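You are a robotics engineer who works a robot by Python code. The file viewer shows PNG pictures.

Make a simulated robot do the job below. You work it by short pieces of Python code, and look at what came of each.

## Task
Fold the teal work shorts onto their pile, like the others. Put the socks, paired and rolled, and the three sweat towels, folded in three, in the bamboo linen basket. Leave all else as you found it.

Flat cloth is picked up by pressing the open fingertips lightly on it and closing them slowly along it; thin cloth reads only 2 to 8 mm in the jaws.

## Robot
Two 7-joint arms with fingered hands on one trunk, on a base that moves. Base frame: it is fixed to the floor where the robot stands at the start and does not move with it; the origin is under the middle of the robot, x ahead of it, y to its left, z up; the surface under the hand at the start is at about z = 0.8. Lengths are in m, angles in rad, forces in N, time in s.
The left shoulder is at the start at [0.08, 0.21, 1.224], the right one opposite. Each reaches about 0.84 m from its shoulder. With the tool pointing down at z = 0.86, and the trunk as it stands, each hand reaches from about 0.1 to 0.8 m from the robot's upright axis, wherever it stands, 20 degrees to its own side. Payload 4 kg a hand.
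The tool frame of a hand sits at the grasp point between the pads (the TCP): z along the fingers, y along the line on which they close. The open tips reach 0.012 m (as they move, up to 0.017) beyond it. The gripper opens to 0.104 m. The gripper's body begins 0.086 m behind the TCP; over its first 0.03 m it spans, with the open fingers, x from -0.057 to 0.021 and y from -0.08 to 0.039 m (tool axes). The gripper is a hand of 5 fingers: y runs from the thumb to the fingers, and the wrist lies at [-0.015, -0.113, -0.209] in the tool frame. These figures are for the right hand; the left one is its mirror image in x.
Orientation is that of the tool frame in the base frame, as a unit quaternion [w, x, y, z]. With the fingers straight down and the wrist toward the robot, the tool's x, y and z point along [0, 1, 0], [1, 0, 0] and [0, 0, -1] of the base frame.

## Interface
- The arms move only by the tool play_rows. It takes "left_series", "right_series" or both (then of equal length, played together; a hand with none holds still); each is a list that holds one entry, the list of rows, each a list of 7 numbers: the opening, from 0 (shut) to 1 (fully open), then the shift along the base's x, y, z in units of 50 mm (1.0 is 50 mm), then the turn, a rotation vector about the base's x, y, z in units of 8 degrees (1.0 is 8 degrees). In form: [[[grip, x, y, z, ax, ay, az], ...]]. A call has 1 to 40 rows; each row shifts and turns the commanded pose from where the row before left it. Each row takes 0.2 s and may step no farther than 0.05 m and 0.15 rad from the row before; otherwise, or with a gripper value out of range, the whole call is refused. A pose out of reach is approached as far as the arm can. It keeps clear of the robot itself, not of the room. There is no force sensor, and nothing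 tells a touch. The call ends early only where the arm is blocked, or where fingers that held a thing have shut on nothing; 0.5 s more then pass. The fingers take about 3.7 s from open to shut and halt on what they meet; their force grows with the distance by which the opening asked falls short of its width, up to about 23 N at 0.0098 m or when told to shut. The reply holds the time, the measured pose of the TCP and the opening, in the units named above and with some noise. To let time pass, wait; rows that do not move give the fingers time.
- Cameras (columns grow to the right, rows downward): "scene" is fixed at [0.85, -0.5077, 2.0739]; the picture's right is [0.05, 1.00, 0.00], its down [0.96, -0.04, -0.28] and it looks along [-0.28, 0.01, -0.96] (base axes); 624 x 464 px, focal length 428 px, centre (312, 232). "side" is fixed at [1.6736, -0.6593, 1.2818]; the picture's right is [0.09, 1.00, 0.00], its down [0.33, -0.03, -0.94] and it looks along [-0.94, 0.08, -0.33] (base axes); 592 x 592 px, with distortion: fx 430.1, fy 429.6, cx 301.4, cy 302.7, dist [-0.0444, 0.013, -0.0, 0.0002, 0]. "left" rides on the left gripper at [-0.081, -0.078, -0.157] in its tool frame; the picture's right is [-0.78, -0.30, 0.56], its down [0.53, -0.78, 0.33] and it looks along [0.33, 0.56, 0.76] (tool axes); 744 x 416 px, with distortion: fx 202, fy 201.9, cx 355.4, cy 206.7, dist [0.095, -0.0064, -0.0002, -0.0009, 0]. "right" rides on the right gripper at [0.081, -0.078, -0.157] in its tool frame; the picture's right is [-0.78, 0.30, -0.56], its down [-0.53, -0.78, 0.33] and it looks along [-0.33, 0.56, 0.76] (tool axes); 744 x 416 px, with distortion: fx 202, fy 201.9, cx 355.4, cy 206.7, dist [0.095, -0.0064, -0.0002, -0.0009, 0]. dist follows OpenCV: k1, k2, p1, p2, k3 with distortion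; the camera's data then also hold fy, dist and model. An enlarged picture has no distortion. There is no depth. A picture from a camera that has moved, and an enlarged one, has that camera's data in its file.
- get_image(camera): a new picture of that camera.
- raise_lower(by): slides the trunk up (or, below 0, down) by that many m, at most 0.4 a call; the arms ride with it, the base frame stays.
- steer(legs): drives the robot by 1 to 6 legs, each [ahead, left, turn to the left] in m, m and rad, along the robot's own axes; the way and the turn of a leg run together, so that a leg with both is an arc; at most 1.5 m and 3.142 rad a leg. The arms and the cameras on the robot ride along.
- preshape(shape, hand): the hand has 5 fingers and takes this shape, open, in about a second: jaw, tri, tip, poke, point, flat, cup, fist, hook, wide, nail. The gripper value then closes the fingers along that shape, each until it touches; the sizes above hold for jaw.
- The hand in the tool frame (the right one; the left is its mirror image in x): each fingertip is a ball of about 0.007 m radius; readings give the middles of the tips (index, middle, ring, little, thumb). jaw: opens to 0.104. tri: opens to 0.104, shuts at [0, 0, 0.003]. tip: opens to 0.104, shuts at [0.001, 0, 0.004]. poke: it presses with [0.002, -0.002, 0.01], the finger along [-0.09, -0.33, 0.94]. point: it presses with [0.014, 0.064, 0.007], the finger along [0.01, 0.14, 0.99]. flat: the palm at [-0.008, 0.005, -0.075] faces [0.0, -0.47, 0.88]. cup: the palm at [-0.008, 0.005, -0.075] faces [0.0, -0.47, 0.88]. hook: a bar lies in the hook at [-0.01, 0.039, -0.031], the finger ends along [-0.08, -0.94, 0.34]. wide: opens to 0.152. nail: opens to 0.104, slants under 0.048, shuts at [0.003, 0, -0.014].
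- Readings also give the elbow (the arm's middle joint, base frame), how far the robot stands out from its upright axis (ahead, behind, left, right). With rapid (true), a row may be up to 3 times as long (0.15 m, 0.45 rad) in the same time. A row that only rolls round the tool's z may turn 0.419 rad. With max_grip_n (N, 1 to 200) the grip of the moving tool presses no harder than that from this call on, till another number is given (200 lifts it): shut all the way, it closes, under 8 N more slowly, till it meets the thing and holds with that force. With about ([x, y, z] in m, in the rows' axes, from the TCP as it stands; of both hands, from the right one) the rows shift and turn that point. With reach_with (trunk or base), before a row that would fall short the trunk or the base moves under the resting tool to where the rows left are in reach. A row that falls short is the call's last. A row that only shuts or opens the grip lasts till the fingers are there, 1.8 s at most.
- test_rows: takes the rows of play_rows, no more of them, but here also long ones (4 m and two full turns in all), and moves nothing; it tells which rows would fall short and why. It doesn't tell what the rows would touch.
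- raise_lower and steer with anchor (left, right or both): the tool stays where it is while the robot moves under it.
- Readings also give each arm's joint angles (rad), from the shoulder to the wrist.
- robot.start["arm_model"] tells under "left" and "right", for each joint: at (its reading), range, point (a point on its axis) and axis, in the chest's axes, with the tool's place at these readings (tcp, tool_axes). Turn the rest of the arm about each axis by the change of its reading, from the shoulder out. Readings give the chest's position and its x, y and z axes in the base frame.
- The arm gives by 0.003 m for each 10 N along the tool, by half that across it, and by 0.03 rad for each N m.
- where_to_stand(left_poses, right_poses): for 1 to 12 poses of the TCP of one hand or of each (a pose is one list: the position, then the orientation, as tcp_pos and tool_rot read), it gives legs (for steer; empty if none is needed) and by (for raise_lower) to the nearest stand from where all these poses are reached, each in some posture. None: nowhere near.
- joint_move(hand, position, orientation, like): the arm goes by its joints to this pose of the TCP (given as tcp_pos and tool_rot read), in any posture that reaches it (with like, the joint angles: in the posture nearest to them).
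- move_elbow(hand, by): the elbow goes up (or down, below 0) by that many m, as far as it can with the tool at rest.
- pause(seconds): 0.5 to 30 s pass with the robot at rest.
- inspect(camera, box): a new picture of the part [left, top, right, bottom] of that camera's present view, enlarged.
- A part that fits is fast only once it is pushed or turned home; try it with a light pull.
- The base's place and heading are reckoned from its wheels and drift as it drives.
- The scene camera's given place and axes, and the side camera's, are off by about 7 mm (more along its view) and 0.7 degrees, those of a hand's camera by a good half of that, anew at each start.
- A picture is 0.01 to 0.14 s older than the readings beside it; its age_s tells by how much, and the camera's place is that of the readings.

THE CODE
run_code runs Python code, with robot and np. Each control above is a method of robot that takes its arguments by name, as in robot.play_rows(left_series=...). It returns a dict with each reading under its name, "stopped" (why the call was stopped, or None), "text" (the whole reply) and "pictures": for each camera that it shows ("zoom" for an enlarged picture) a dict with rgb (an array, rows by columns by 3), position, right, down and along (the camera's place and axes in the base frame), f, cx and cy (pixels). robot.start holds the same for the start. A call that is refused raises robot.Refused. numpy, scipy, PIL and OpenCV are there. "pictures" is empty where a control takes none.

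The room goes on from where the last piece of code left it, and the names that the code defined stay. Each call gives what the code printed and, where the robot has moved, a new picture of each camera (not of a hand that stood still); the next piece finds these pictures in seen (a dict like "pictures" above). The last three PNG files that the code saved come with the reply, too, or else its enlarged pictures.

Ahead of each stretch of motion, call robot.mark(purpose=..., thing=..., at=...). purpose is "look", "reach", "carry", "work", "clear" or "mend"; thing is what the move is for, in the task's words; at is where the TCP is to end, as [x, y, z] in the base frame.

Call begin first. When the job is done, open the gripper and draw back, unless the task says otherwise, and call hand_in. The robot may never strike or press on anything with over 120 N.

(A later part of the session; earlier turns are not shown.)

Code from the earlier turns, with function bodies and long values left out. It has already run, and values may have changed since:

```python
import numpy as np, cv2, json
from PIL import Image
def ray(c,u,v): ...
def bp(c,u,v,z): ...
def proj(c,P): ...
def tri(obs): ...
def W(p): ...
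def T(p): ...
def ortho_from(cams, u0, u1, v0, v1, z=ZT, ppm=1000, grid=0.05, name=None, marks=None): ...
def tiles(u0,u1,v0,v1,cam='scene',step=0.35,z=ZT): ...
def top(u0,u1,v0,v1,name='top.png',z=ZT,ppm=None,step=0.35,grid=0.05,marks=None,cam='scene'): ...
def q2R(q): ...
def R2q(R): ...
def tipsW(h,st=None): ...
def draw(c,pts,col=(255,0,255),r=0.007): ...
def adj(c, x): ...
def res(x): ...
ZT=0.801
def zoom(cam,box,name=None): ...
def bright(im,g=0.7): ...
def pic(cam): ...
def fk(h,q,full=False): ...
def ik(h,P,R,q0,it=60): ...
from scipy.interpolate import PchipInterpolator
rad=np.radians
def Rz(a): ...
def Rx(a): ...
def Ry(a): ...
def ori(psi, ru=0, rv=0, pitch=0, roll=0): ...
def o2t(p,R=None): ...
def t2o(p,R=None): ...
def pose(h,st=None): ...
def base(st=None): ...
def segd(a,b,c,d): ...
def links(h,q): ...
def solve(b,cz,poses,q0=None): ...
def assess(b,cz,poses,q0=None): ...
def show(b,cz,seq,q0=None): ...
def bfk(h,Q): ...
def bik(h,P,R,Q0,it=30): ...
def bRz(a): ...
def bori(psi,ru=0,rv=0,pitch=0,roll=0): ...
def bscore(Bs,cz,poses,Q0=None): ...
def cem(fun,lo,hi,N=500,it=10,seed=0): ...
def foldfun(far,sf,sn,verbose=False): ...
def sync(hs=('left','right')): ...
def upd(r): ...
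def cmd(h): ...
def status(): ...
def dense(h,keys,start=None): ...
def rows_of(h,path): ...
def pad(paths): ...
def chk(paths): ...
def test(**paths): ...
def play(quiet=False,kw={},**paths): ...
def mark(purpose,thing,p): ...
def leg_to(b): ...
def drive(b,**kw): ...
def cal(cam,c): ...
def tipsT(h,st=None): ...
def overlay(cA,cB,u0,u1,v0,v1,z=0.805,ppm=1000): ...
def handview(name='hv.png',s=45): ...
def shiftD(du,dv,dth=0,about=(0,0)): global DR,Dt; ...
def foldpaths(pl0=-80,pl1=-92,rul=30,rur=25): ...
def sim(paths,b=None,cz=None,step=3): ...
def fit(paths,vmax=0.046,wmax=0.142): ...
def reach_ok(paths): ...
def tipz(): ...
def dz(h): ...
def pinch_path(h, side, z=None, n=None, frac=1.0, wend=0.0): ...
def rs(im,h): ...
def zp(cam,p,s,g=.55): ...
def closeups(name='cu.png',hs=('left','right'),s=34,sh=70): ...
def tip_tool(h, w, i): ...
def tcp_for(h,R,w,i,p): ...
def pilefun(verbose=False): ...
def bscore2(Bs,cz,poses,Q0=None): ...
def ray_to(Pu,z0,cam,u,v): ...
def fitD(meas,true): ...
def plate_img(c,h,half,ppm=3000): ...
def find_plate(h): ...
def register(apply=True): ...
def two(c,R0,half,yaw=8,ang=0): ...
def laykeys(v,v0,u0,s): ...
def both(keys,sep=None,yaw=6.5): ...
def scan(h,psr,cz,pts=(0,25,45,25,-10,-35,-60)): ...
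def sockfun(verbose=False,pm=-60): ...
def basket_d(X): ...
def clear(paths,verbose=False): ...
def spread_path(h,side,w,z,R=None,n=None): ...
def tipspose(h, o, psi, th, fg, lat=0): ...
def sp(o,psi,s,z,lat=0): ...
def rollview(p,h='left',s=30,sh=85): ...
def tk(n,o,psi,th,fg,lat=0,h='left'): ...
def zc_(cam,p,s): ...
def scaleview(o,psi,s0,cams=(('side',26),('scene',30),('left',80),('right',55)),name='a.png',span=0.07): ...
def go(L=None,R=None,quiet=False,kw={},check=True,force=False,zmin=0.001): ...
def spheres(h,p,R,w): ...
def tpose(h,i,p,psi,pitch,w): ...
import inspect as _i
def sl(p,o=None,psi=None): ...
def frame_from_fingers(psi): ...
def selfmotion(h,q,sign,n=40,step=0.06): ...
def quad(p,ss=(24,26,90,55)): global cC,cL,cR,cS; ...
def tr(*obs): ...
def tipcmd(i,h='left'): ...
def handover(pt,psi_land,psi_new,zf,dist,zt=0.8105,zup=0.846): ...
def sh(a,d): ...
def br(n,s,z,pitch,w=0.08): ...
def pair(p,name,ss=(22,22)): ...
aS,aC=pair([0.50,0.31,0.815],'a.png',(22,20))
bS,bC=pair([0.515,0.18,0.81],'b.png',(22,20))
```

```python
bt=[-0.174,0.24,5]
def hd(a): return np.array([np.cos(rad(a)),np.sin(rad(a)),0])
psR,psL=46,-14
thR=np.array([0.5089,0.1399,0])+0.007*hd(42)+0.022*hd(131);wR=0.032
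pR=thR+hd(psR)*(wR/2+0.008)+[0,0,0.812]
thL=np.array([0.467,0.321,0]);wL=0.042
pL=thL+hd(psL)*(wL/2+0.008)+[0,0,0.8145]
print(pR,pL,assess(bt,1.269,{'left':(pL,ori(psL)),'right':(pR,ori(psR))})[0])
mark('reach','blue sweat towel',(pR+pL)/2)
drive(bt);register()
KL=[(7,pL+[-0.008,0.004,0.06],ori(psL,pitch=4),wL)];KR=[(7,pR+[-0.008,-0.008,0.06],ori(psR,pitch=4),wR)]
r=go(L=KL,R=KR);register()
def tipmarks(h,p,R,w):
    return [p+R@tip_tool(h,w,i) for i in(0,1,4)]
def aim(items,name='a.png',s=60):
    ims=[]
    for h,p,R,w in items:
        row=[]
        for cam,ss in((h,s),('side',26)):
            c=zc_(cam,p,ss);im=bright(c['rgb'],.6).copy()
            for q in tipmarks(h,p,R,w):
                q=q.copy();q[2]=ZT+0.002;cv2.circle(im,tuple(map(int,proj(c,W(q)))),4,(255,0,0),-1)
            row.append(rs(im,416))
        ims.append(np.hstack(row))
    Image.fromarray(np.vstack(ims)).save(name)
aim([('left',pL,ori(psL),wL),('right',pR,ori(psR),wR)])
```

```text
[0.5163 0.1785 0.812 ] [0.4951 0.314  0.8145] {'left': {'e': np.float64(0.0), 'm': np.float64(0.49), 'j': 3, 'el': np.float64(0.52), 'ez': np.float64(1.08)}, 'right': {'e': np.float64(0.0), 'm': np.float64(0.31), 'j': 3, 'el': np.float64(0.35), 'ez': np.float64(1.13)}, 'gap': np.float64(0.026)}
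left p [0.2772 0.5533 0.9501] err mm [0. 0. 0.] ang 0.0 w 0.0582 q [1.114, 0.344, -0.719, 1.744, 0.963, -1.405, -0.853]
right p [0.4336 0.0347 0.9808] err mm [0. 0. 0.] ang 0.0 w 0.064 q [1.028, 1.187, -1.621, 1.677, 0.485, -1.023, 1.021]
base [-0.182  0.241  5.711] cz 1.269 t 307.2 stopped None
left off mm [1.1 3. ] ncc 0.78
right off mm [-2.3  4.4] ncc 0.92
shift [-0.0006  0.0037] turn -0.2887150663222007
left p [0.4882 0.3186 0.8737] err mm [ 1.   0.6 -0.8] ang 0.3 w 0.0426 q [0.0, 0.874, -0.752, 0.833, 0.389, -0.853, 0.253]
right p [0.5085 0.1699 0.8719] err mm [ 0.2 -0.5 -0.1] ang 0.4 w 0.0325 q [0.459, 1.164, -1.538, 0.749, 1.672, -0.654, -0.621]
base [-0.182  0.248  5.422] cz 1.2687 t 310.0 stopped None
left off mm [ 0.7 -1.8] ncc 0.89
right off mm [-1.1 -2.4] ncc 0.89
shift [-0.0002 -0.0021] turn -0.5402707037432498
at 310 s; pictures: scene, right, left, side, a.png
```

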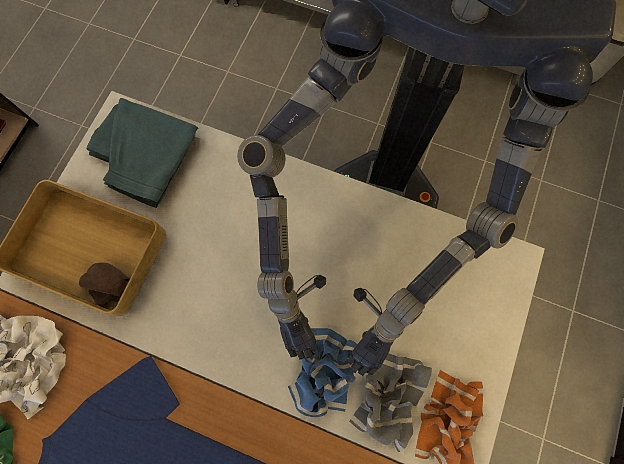

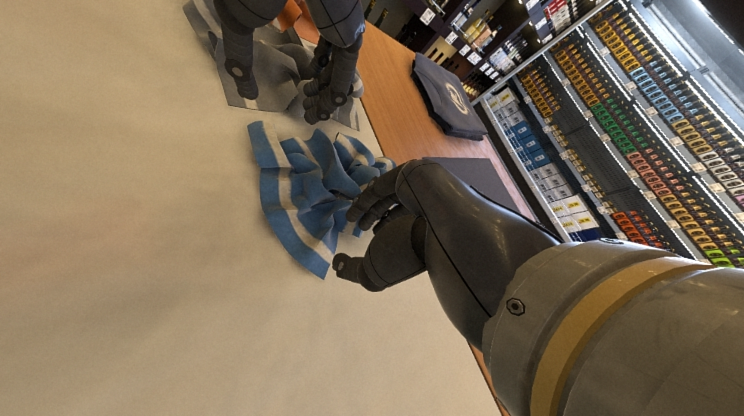

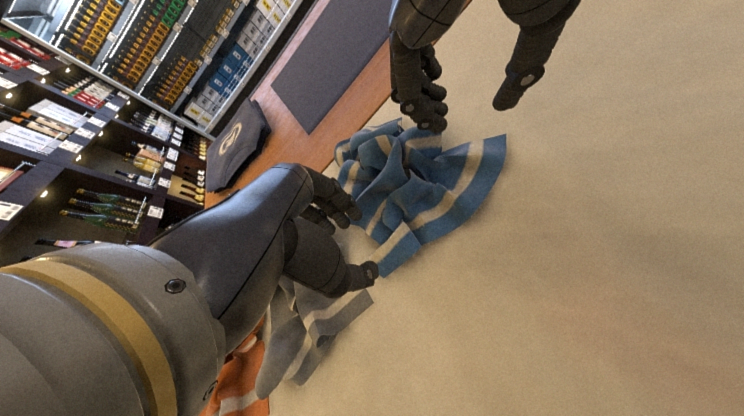

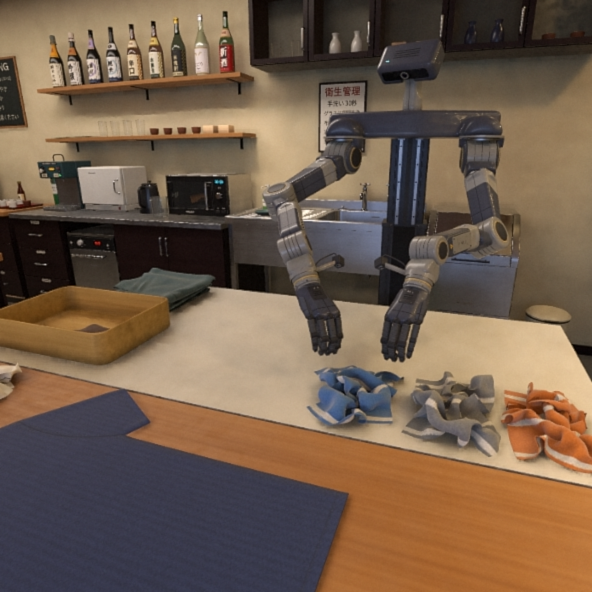

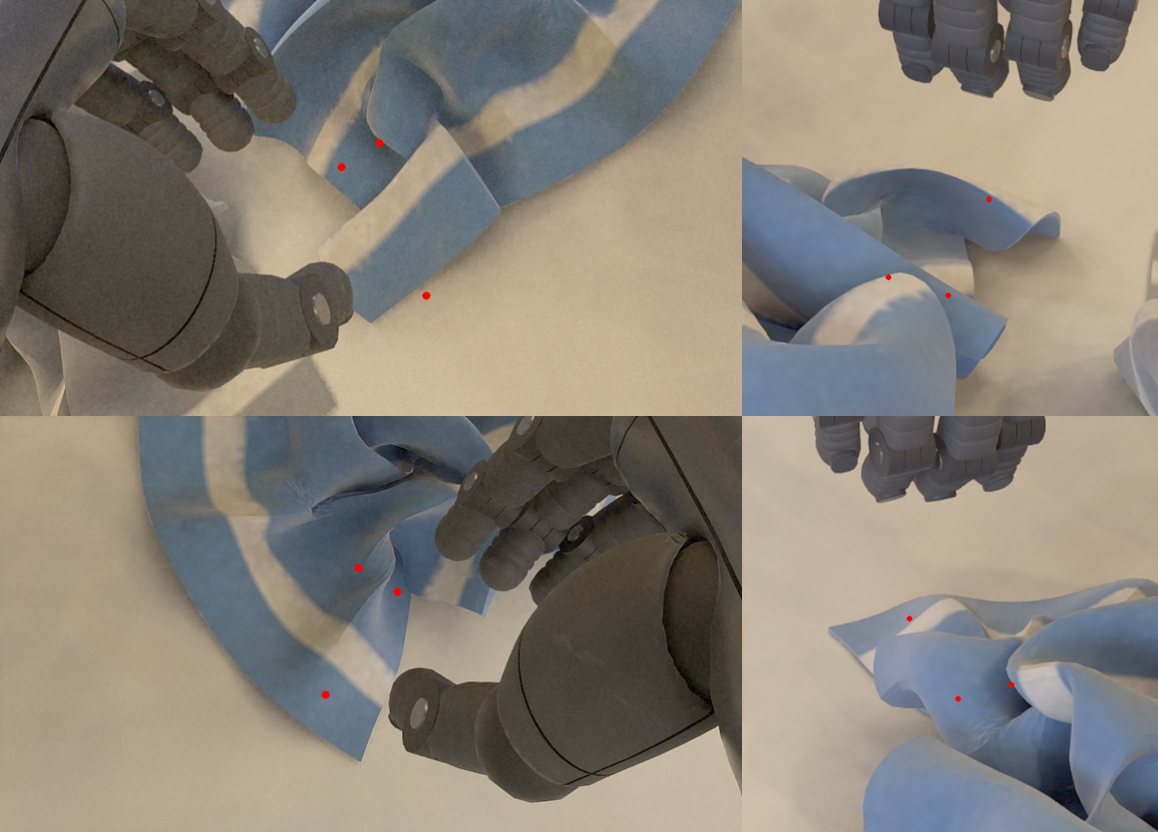

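```python
psL=-9;wL=0.038;pL=thL+hd(psL)*(wL/2+0.008)+[0,0,0.814]
pR=pR-0.002*hd(42);pR[2]=0.811
RL,RR=ori(psL,pitch=0.3),ori(psR,pitch=0.3)
r=go(L=[(3,pL+[0,0,0.012],RL,wL),(2,pL,RL,wL)],R=[(3,pR+[0,0,0.012],RR,wR),(2,pR,RR,wR)],zmin=-0.003)
print(tipsT('left').round(4),tipsT('right').round(4));closeups()
```

```text
left p [0.4941 0.3179 0.8134] err mm [ 0.4  1.2 -0.6] ang 0.3 w 0.0392 q [-0.124, 0.93, -0.759, 0.517, 0.382, -0.714, 0.358]
right p [0.516  0.1768 0.8129] err mm [ 1.2 -0.3  1.9] ang 0.4 w 0.0333 q [0.227, 1.096, -1.407, 0.374, 1.761, -0.674, -0.867]
base [-0.183  0.252  4.882] cz 1.2686 t 312.1 stopped None
[[0.5197 0.308  0.8099]
 [0.5207 0.3259 0.8092]
 [0.5249 0.3413 0.8133]
 [0.5295 0.3552 0.8256]
 [0.4681 0.3217 0.811 ]] [[0.5289 0.1966 0.8086]
 [0.5402 0.1853 0.8088]
 [0.5529 0.1743 0.8132]
 [0.5651 0.1658 0.8251]
 [0.4997 0.1591 0.8093]]
at 312 s; pictures: scene, right, left, side, cu.png
```

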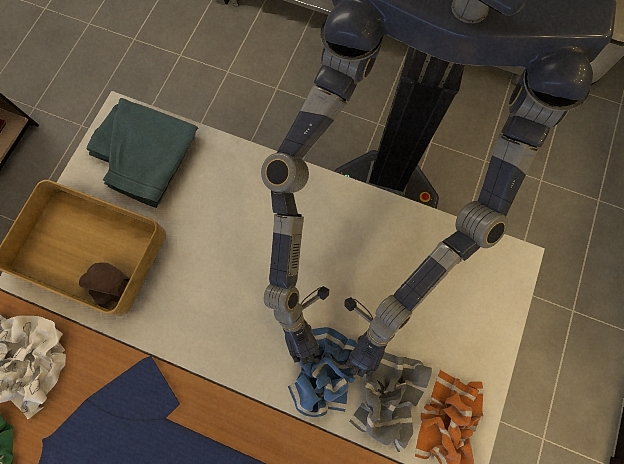

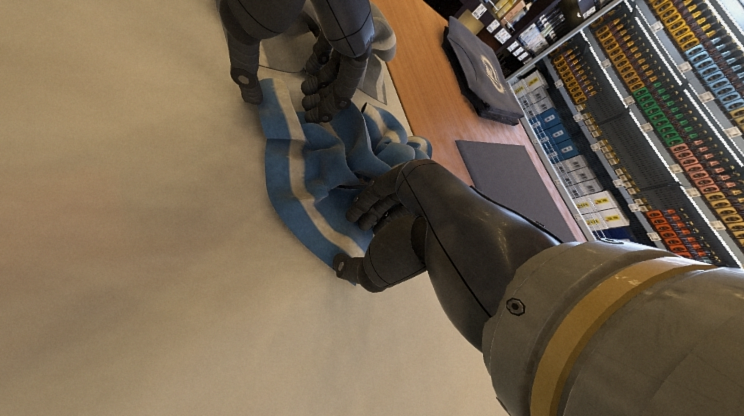

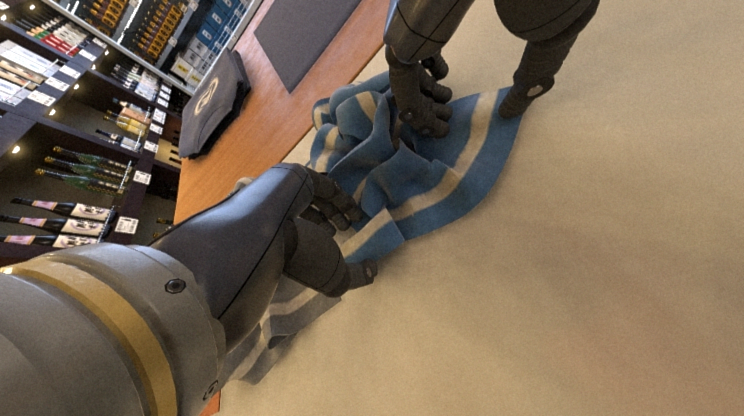

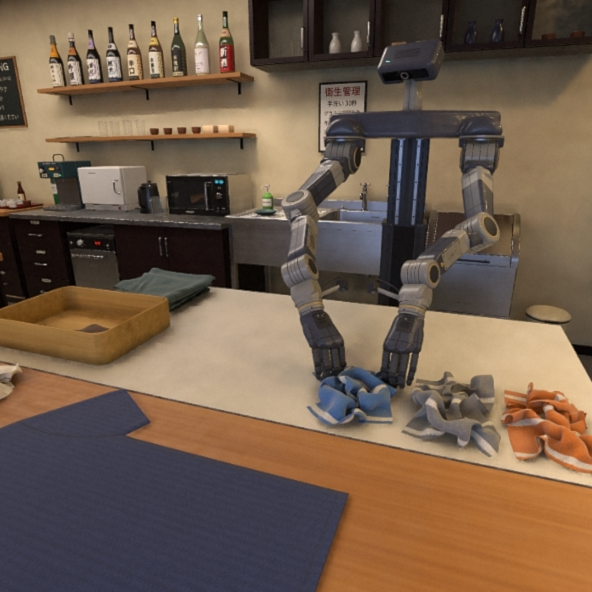

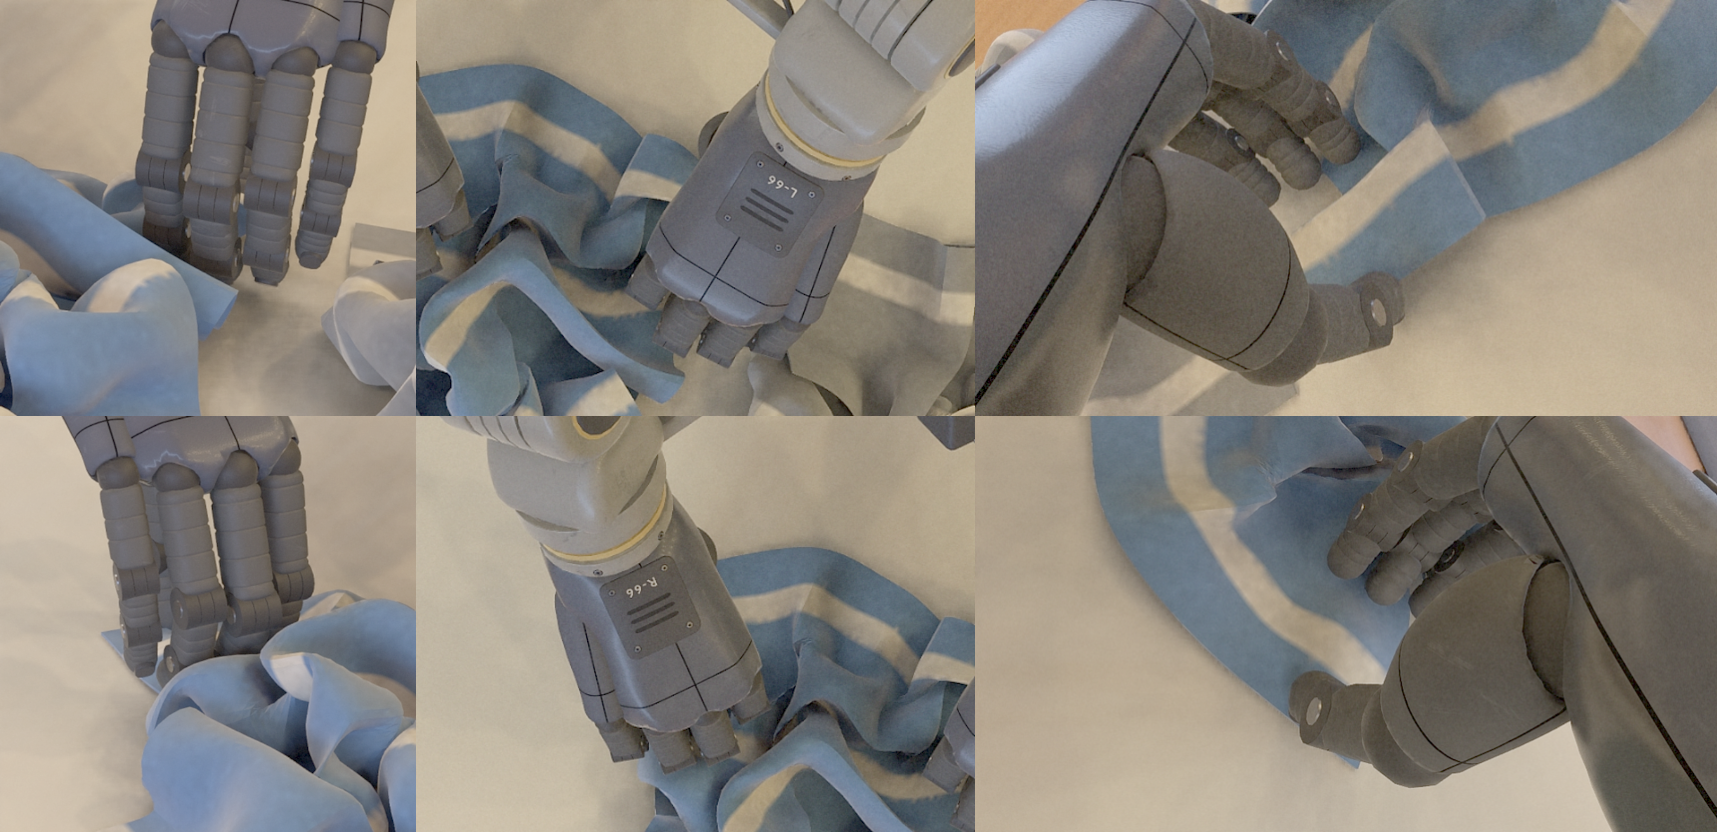

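```python
mark('work','blue sweat towel',[0.46,0.24,0.88])
play(left=pinch_path('left',-1,z=0.8152,n=9),right=pinch_path('right',-1,n=9),kw=dict(max_grip_n=12))
l,r_=cmd('left')[0],cmd('right')[0]
r=go(L=[(4,l+[-0.02,0.0,0.07],ori(-12,pitch=8),0)],R=[(4,r_+[-0.04,-0.005,0.073],ori(28,pitch=8),0)],zmin=-0.003)
closeups(s=44,sh=100)
```

```text
left p [0.4781 0.32   0.815 ] err mm [ 0.2  0.7 -0.2] ang 0.3 w 0.0127 q [-0.068, 0.864, -0.775, 0.661, 0.333, -0.775, 0.394]
right p [0.5069 0.1665 0.8123] err mm [ 1.  -1.2  1.3] ang 0.5 w 0.0076 q [0.311, 1.091, -1.491, 0.483, 1.768, -0.649, -0.82]
base [-0.183  0.252  4.882] cz 1.269 t 315.1 stopped None
left p [0.4579 0.3203 0.8846] err mm [-0.   1.  -0.6] ang 0.3 w 0.0127 q [0.098, 0.731, -0.799, 1.103, 0.227, -0.908, 0.384]
right p [0.466  0.162  0.8831] err mm [ 0.1 -0.8 -0.9] ang 0.3 w 0.007 q [0.663, 1.229, -1.827, 1.211, 0.963, -0.473, 0.487]
base [-0.183  0.252  4.882] cz 1.2696 t 316.6 stopped None
at 317 s; pictures: scene, right, left, side, cu.png
```

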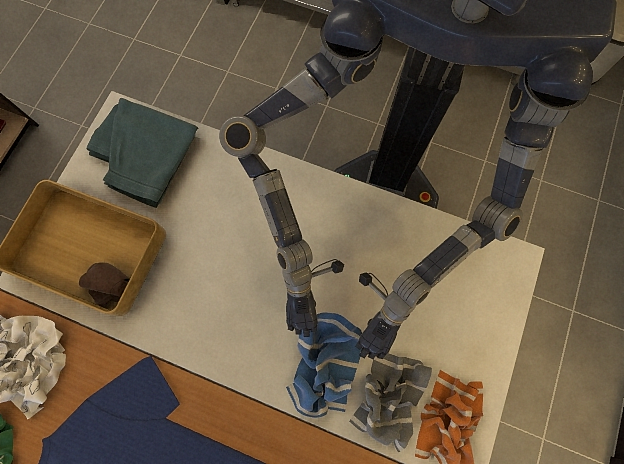

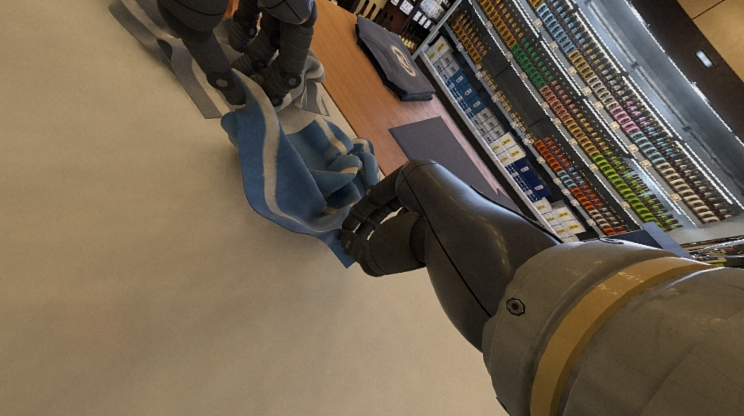

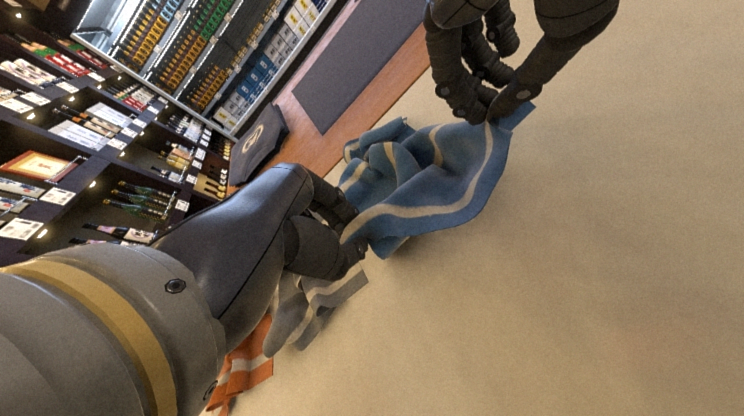

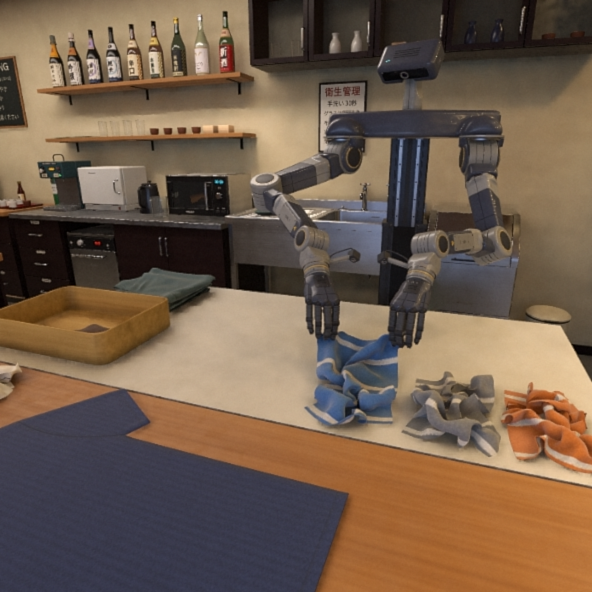

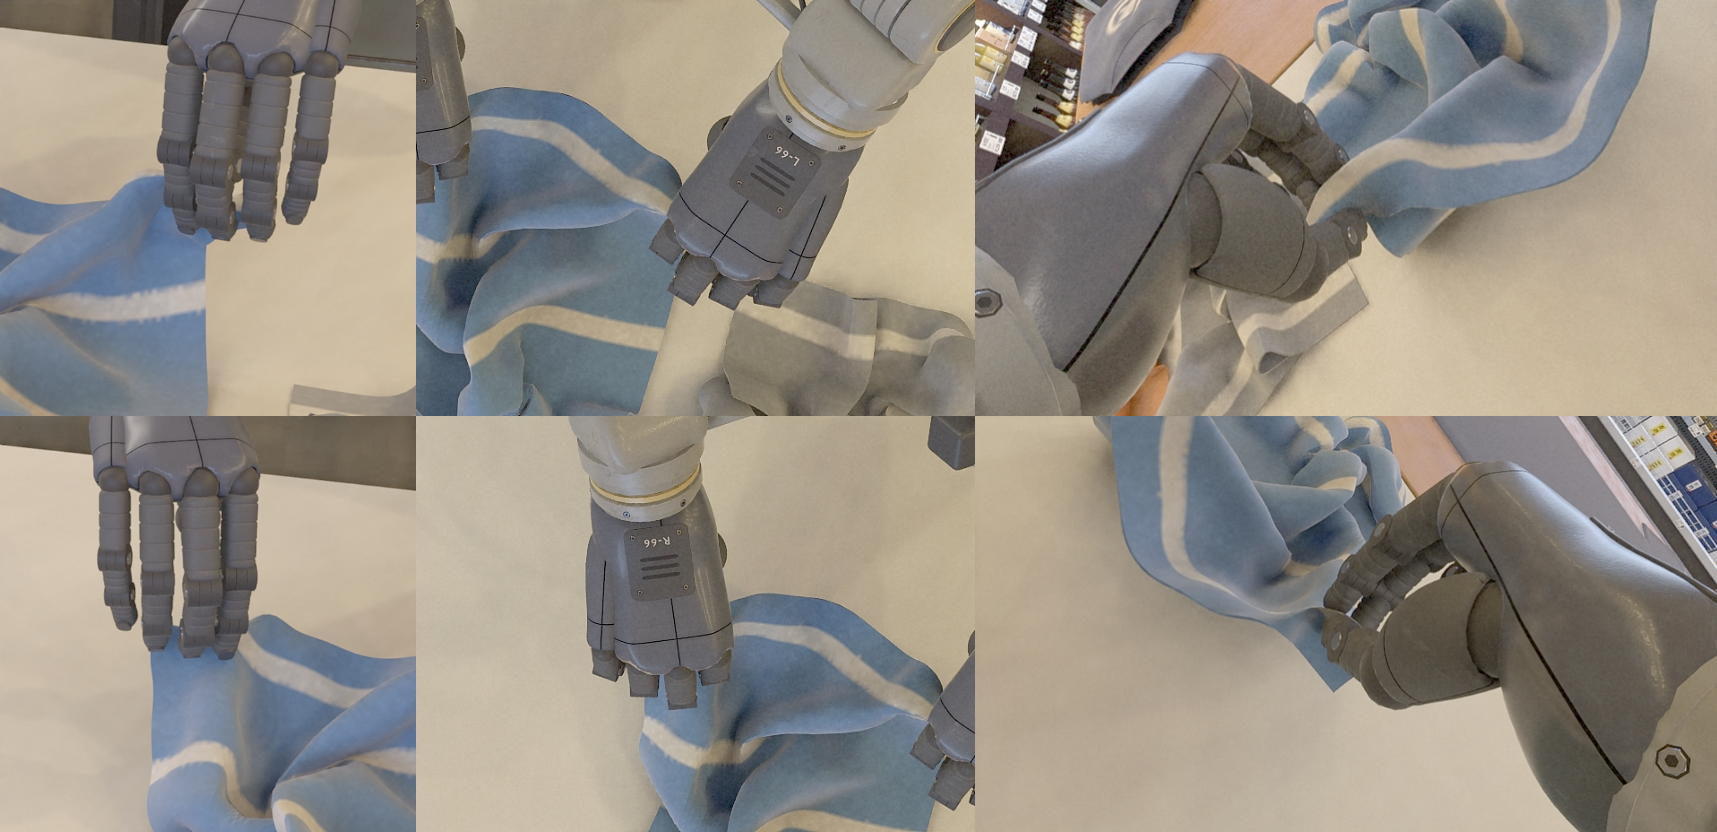

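```python
def both2(keys,vc,sep,dl=-12,dr=12,w=0,duL=0,dzL=0):
    # keys: (n,u,z,pitch[,w[,sep]])
    L=[];R=[]
    for k in keys:
        n,u,z,pt=k[:4];ww=k[4] if len(k)>4 and k[4] is not None else w;s=k[5] if len(k)>5 else sep
        L.append((n,[u+duL,vc+s/2,z+dzL],ori(dl,pitch=0,rv=-pt),ww));R.append((n,[u,vc-s/2,z],ori(dr,pitch=0,rv=-pt),ww))
    return L,R
print(np.round(ori(0,rv=-20)-ori(0,pitch=20),3).max())
L,R=both2([(4,0.43,1.02,15,0,0.18),(5,0.38,1.21,25,0,0.195)],0.228,0.195)
P=fit({'left':dense('left',L),'right':dense('right',R)});sim(P);print(clear(P)[0].round(3))
mark('work','blue sweat towel',[0.38,0.228,1.21])
r=go(L=L,R=R)
Image.fromarray(zp('side',[0.38,0.228,1.02],85)).save('a.png')
```

```text
0.0
2 {'left': (0.0, 0.87, 5.0, 1.38, 1.04), 'right': (0.0, 0.96, 1.0, 1.58, 1.16), 'gap': 0.004}
5 {'left': (0.0, 0.63, 5.0, 1.63, 1.07), 'right': (0.0, 0.72, 3.0, 1.84, 1.19), 'gap': 0.01}
8 {'left': (0.0, 0.39, 5.0, 1.79, 1.12), 'right': (0.0, 0.59, 3.0, 1.98, 1.25), 'gap': 0.019}
[0.017 0.01  0.006 0.006 0.009 0.012 0.015 0.018 0.021]
Traceback (most recent call last):
  File "code128", line 12, in <module>
    r=go(L=L,R=R)
  File "code65", line 7, in go
    if not force and (G.min()<0.008 or Z.min()<zmin or Bk.min()<0.004): raise RuntimeError(f'clearance: hands {G.min():.3f}@{G.argmin()} table {Z.min():.3f}@{Z.argmin()} basket {Bk.min():.3f}@{Bk.argmin()}; nothing moved')
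                                                                        ^^^^^^^^^^^^^^^^^^^^^^^^^^^^^^^^^^^^^^^^^^^^^^^^^^^^^^^^^^^^^^^^^^^^^^^^^^^^^^^^^^^^^^^^^^^^^^^^^^^^^^^^^^^^^^^^^^^^^^^^^^^^^^^^^^^^^^^^^^^^^^^^^^^^^^
RuntimeError: clearance: hands 0.006@3 table 0.123@0 basket 0.428@0; nothing moved
at 317 s; pictures: none, as the robot has not moved
```

```python
def both2(keys,vc,sep,dl=-16,dr=16,w=0,duL=0,dzL=0,out=5):
    # keys: (n,u,z,pitch[,w[,sep[,out]]])
    L=[];R=[]
    for k in keys:
        n,u,z,pt=k[:4];ww=k[4] if len(k)>4 and k[4] is not None else w;s=k[5] if len(k)>5 and k[5] is not None else sep;o=k[6] if len(k)>6 else out
        Rp_=Ry(rad(-pt))
        L.append((n,[u+duL,vc+s/2,z+dzL],Rp_@ori(dl,ru=-o),ww));R.append((n,[u,vc-s/2,z],Rp_@ori(dr,ru=o),ww))
    return L,R
L,R=both2([(4,0.43,1.02,15,0,0.18),(5,0.38,1.21,22,0,0.195)],0.228,0.195)
P=fit({'left':dense('left',L),'right':dense('right',R)});sim(P);print(clear(P)[0].round(3))
r=go(L=L,R=R)
Image.fromarray(zp('side',[0.38,0.228,1.02],85)).save('a.png')
```

```text
2 {'left': (0.0, 0.95, 5.0, 1.39, 1.04), 'right': (0.0, 0.95, 2.0, 1.58, 1.16), 'gap': 0.042}
5 {'left': (0.0, 0.71, 5.0, 1.63, 1.06), 'right': (0.0, 0.74, 3.0, 1.82, 1.19), 'gap': 0.051}
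8 {'left': (0.0, 0.45, 5.0, 1.76, 1.12), 'right': (0.0, 0.63, 3.0, 1.94, 1.25), 'gap': 0.06}
[0.032 0.038 0.044 0.047 0.05  0.053 0.056 0.059 0.062]
left p [0.3806 0.3258 1.2098] err mm [ 0.6  0.3 -0.2] ang 0.2 w 0.0126 q [0.187, 1.103, -0.653, 1.787, 0.447, -1.588, 0.408]
right p [0.3799 0.1294 1.2095] err mm [-0.1 -1.1 -0.5] ang 0.4 w 0.007 q [1.011, 1.669, -1.255, 1.96, 1.018, -1.103, 0.871]
base [-0.183  0.252  4.882] cz 1.2682 t 319.2 stopped None
at 320 s; pictures: scene, right, left, side, a.png
```

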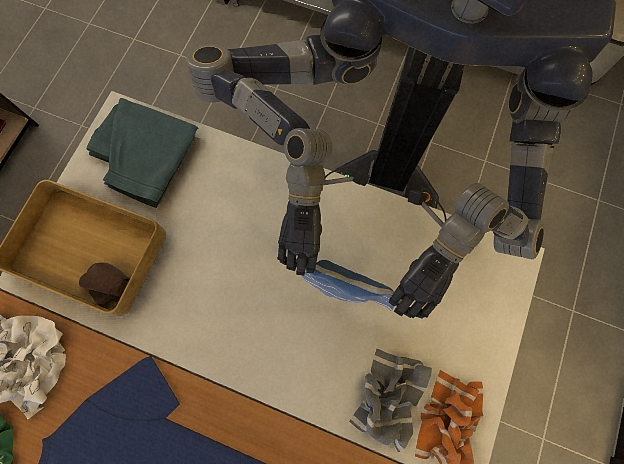

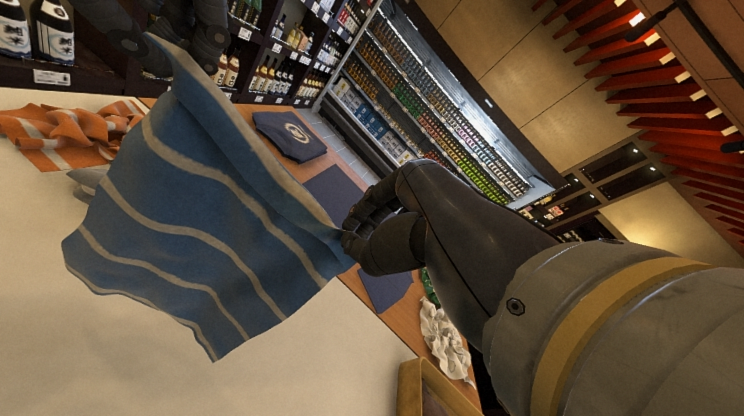

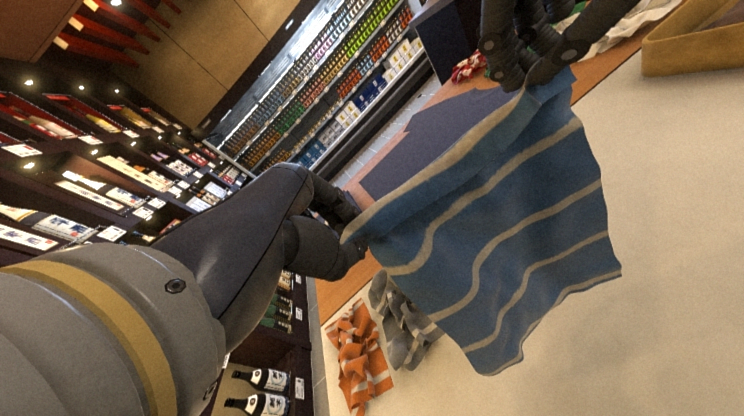

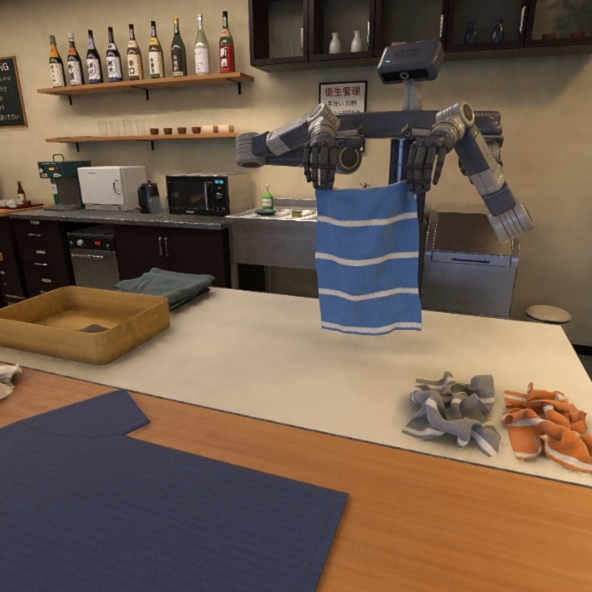

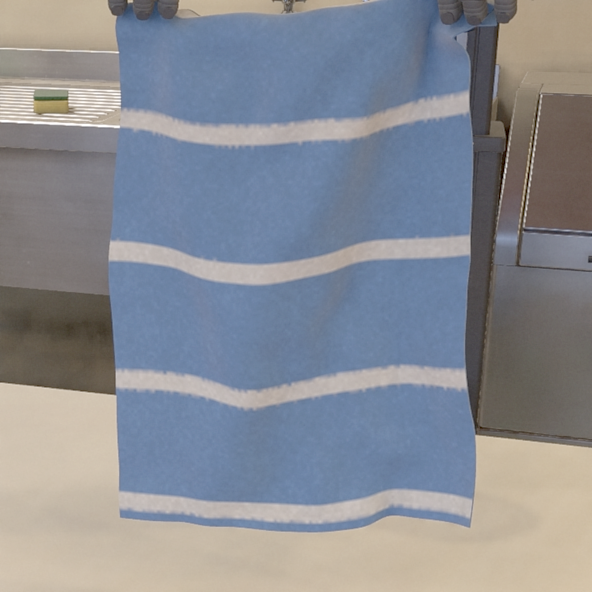

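```python
pc=np.array([0.38,0.228,1.02])
cS=zc_('side',pc,95);cL=zc_('left',[0.38,0.228,1.08],130);cR=zc_('right',[0.38,0.228,1.08],150)
Image.fromarray(cS['rgb']).save('a.png');Image.fromarray(np.vstack([bright(cL['rgb'],.6),bright(cR['rgb'],.6)])).save('b.png')
```

```text
at 323 s; pictures: a.png, b.png
```

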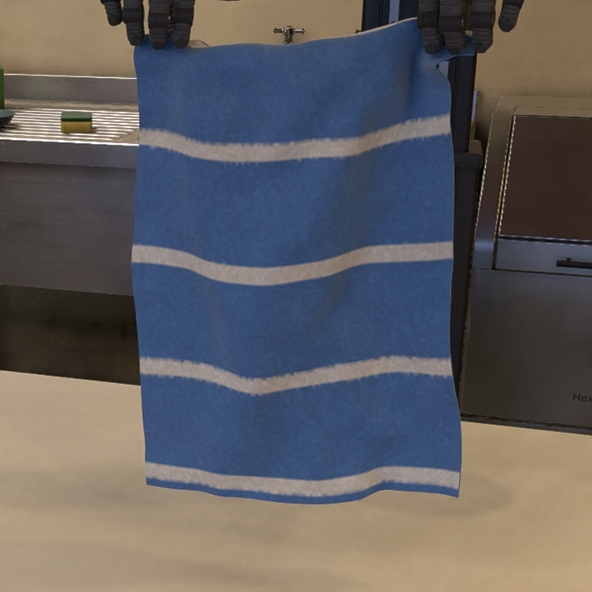

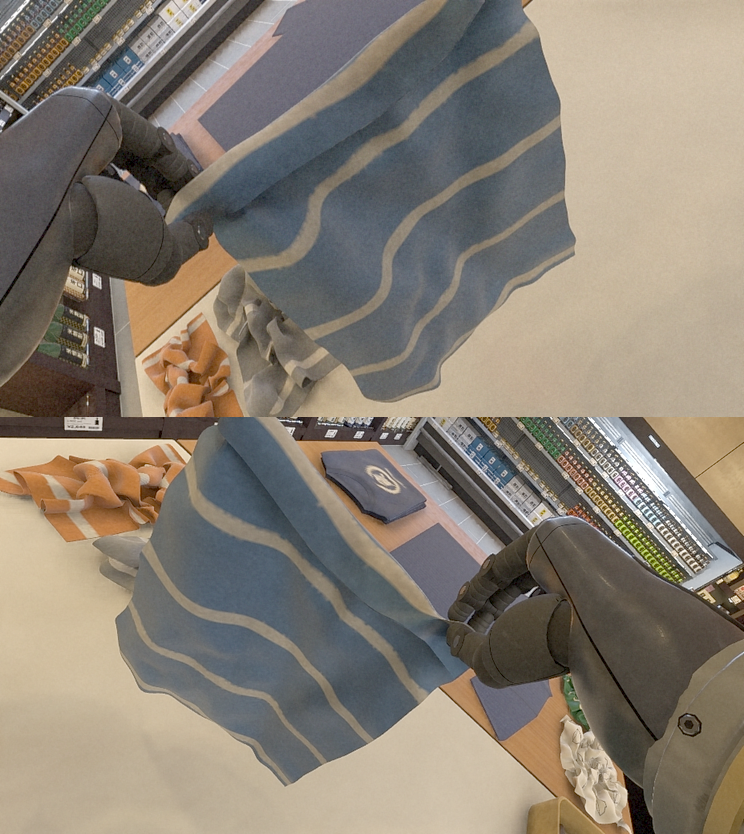

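```python
for n,o in (('R bottom',((cS,146,485),(cL,576,254),(cR,288,785-417))),('R s4',((cS,140,366),(cL,564,194),(cR,324,760-417))),('R s3',((cS,133,253),(cL,560,121),(cR,371,739-417))),('R s2',((cS,140,136),(cL,534,30),(cR,423,697-417))),
            ('L bottom',((cS,459,497),(cL,366,400),(cR,116,618-417))),('L s4',((cS,452,368),(cL,353,373),(cR,131,603-417))),('L s3',((cS,453,251),(cL,309,335),(cR,147,547-417))),('L s2',((cS,450,123),(cL,245,266),(cR,189,465-417)))):
    print(n,tr(*o))
```

```text
R bottom (array([0.3811, 0.1127, 0.8483]), [0.0008, 0.0026, 0.0021])
R s4 (array([0.3837, 0.1089, 0.9525]), [0.0028, 0.0022, 0.0023])
R s3 (array([0.382 , 0.1008, 1.0442]), [0.0025, 0.0027, 0.0016])
R s2 (array([0.3822, 0.1056, 1.1353]), [0.003, 0.0026, 0.0016])
L bottom (array([0.3879, 0.3722, 0.882 ]), [0.0096, 0.0045, 0.0114])
L s4 (array([0.3724, 0.3484, 0.9742]), [0.0002, 0.0014, 0.0014])
L s3 (array([0.3716, 0.3419, 1.0633]), [0.0007, 0.0017, 0.0012])
L s2 (array([0.3779, 0.3316, 1.1558]), [0.0007, 0.0014, 0.0015])
at 323 s; pictures: none, as the robot has not moved
```

```python
def strip(keys,H=0.3635,Lg=0.011,mu=0.35,muc=0.6,n=37,dt=0.001,snap=None):
    # keys: (t,u,z) of the held end; 2-D chain with bending and friction
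    ds=H/(n-1);ks=np.array(keys,float);f=PchipInterpolator(ks[:,0],ks[:,1:],axis=0)
    X=np.c_[np.full(n,ks[0,1]),ks[0,2]-ds*np.arange(n)];V=np.zeros_like(X);kb=9.81*Lg**3/ds**4;out=[]
    from scipy.linalg import solve_banded
    for it in range(int((ks[-1,0]+.4)/dt)):
        t=it*dt;D2=X[:-2]-2*X[1:-1]+X[2:];A=np.zeros_like(X);A[:-2]-=kb*D2;A[1:-1]+=2*kb*D2;A[2:]-=kb*D2;A[:,1]-=9.81
        fl=np.full(n,0.802);m=np.full(n,mu);ic=X[:,0].argmax()
        if 3<ic<n-4 and X[-1,0]<X[ic,0]-0.03 and X[0,0]<X[ic,0]:
            on=(np.arange(n)<ic-1)&(X[:,0]>X[-1,0]);fl[on]=0.805;m[on]=muc
        V=(V+A*dt)*(1-6*dt);P=X+V*dt;P[0]=f(min(t,ks[-1,0]));w=np.ones(n);w[0]=0
        Nacc=np.zeros(n);Facc=np.zeros(n)
        for k in range(3):
            pen=fl-P[:,1];dN=np.maximum(Nacc+pen,0)-Nacc;dN[0]=0;Nacc+=dN;P[:,1]+=dN
            dF=np.clip(Facc-(P[:,0]-X[:,0]),-m*Nacc,m*Nacc)-Facc;Facc+=dF;P[:,0]+=dF
            d=P[1:]-P[:-1];l=np.linalg.norm(d,axis=1);e=d/l[:,None];off=-w[1:-1]*(e[:-1]*e[1:]).sum(1)
            lam=solve_banded((1,1),np.array([np.r_[0,off],w[:-1]+w[1:]+1e-4,np.r_[off,0]]),l-ds)
            P[:-1]+=(w[:-1]*lam)[:,None]*e;P[1:]-=(w[1:]*lam)[:,None]*e
        V=(P-X)/dt;X=P
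        if it%400==0:out.append(X.copy())
    out.append(X.copy());return out
def plot(runs,name='a.png'):
    im=np.full((520,520*len(runs),3),255,np.uint8)
    for j,o in enumerate(runs):
        for i,X in enumerate(o):
            cv2.polylines(im,[np.c_[(X[:,0]-0.1)*1200+520*j,500-(X[:,1]-0.8)*1200].astype(np.int32)],False,(255,0,0) if i==len(o)-1 else (90,90,200),1,cv2.LINE_AA)
    Image.fromarray(im).save(name)
KS=[(0,0.265,1.18),(0.6,0.305,1.147),(1.2,0.36,1.112),(1.8,0.42,1.062),(2.2,0.43,1.035),(2.8,0.385,1.005),(3.4,0.33,0.95),(4.0,0.26,0.885),(4.6,0.21,0.84),(5.0,0.19,0.817)]
runs=[]
for Lg,mu in((0.011,0.3),(0.011,0.6),(0.016,0.3)):
    o=strip(KS,Lg=Lg,mu=mu);X=o[-1];ic=X[:,0].argmax();runs.append(o)
    print(Lg,mu,'end',X[-1].round(3),'crease',X[ic].round(3),'bottom len',round((len(X)-1-ic)*0.3635/36,3),'loop h',round(X[ic-6:ic+1,1].max()-0.802,3))
plot(runs)
```

```text
0.011 0.3 end [0.248 0.802] crease [0.389 0.802] bottom len 0.162 loop h 0.003
0.011 0.6 end [0.266 0.802] crease [0.397 0.802] bottom len 0.151 loop h 0.003
0.016 0.3 end [0.248 0.802] crease [0.39  0.802] bottom len 0.162 loop h 0.003
at 323 s; pictures: a.png
```

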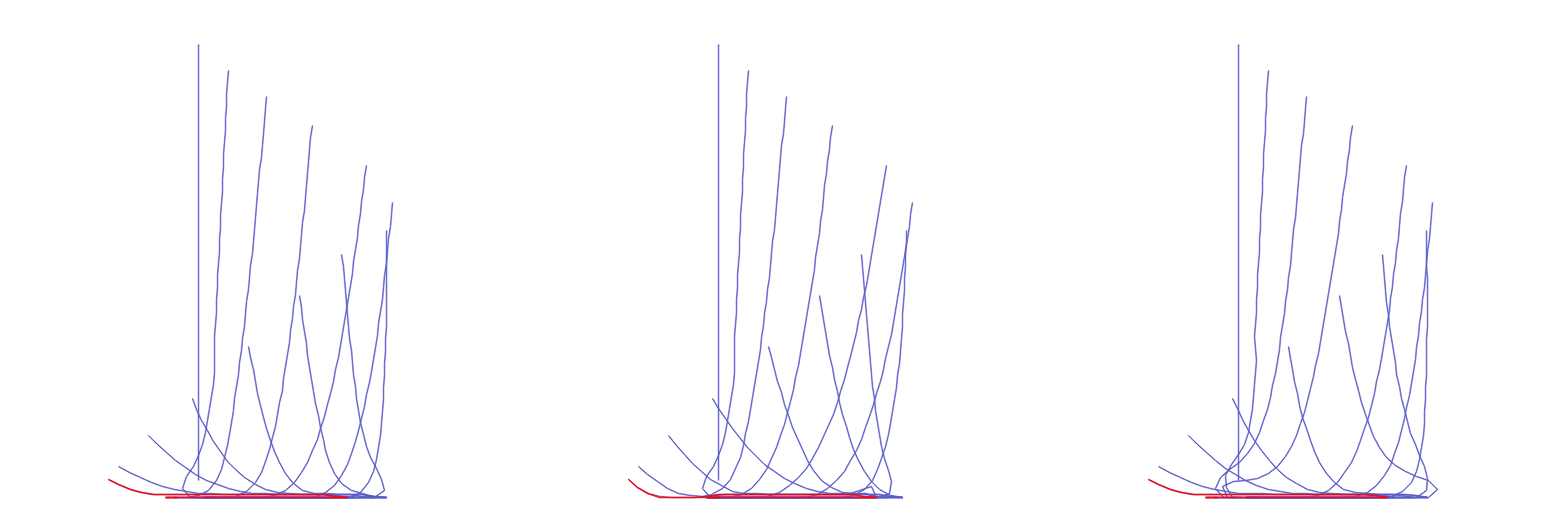

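```python
src=_i.getsource(strip).replace("D2=X[:-2]-2*X[1:-1]+X[2:];A=np.zeros_like(X);A[:-2]-=kb*D2;A[1:-1]+=2*kb*D2;A[2:]-=kb*D2;","E=(X[1:]-X[:-1])/ds;th=np.arctan2(E[:-1,0]*E[1:,1]-E[:-1,1]*E[1:,0],(E[:-1]*E[1:]).sum(1));Nn=np.c_[-E[:,1],E[:,0]];M=(kb*ds*th)[:,None];A=np.zeros_like(X);A[:-2]-=M*Nn[:-1];A[1:-1]+=M*(Nn[:-1]+Nn[1:]);A[2:]-=M*Nn[1:];")
exec(src)
def trial(KS,cases=((0.011,0.3),(0.011,0.6),(0.016,0.3)),H=0.3635):
    runs=[]
    for Lg,mu in cases:
        o=strip(KS,H=H,Lg=Lg,mu=mu);X=o[-1];ic=X[:,0].argmax();runs.append(o)
        print(Lg,mu,'end',X[-1].round(3),'crease',X[ic].round(3),'bottom len',round((len(X)-1-ic)*H/36,3),'loop h',round(X[ic-6:ic+1,1].max()-0.802,3))
    plot(runs)
KS=[(0,0.275,1.18),(0.6,0.325,1.15),(1.2,0.385,1.12),(1.8,0.435,1.075),(2.2,0.43,1.05),(2.8,0.375,1.015),(3.4,0.32,0.96),(4.0,0.255,0.895),(4.6,0.205,0.845),(5.0,0.18,0.817)]
trial(KS)
```

```text
0.011 0.3 end [0.296 0.802] crease [0.417 0.803] bottom len 0.121 loop h 0.006
0.011 0.6 end [0.282 0.802] crease [0.407 0.811] bottom len 0.131 loop h 0.009
0.016 0.3 end [0.295 0.802] crease [0.413 0.809] bottom len 0.121 loop h 0.014
at 323 s; pictures: a.png
```

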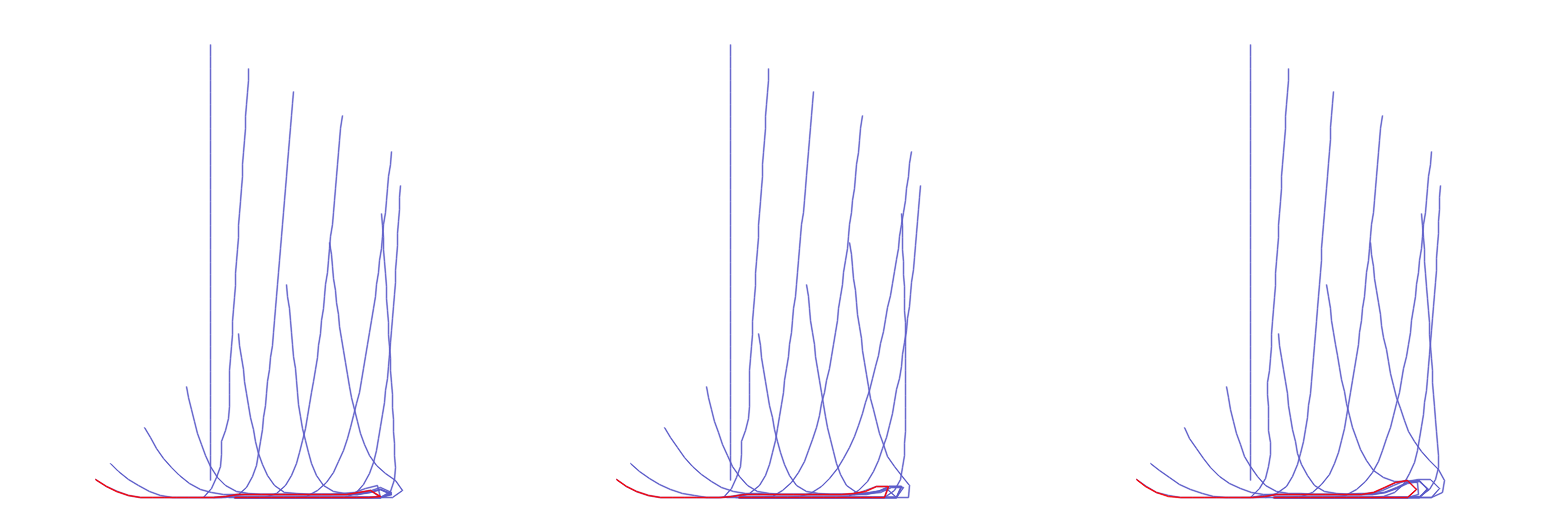

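```python
DU=0.05;vc=0.20;sep=0.208
K1=[(3,0.275+DU,1.182,14),(3,0.325+DU,1.15,14),(3,0.385+DU,1.12,14),(3,0.435+DU,1.075,14),(2,0.43+DU,1.05,14)]
L,R=both2(K1,vc,sep,dzL=-0.019)
P=fit({'left':dense('left',L),'right':dense('right',R)});sim(P);print(clear(P)[0].min())
mark('work','blue sweat towel',[0.23,vc,0.82])
r=go(L=L,R=R)
top(0.25,0.6,0.0,0.40,'t.png',ppm=2000,grid=0.02,z=0.803)
cL=zc_('left',[0.42,vc,0.81],75);cR=zc_('right',[0.42,vc,0.81],75)
Image.fromarray(np.hstack([bright(cL['rgb'],.6),bright(cR['rgb'],.6)])).save('b.png');Image.fromarray(zp('side',[0.44,vc,0.90],75)).save('a.png')
```

```text
2 {'left': (0.0, 0.32, 5.0, 1.88, 1.11), 'right': (0.0, 0.51, 3.0, 2.06, 1.26), 'gap': 0.075}
5 {'left': (0.0, 0.54, 5.0, 1.71, 1.11), 'right': (0.0, 0.66, 3.0, 1.9, 1.23), 'gap': 0.075}
8 {'left': (0.0, 0.74, 5.0, 1.47, 1.12), 'right': (0.0, 0.78, 1.0, 1.67, 1.21), 'gap': 0.075}
11 {'left': (0.0, 0.95, 5.0, 1.22, 1.12), 'right': (0.0, 0.87, 1.0, 1.45, 1.18), 'gap': 0.075}
13 {'left': (0.0, 0.99, 5.0, 1.23, 1.1), 'right': (0.0, 0.94, 1.0, 1.47, 1.16), 'gap': 0.075}
0.06864319864496116
left p [0.4798 0.3042 1.0304] err mm [-0.2  0.2 -0.6] ang 0.1 w 0.0126 q [0.108, 0.925, -0.745, 1.267, 0.379, -1.086, 0.311]
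right p [0.4796 0.0949 1.0501] err mm [-0.4 -1.1  0.1] ang 0.2 w 0.007 q [0.89, 1.382, -1.525, 1.504, 0.941, -0.785, 0.586]
base [-0.183  0.252  4.882] cz 1.2686 t 326.2 stopped None
at 328 s; pictures: scene, right, left, side, t.png, b.png, a.png
```

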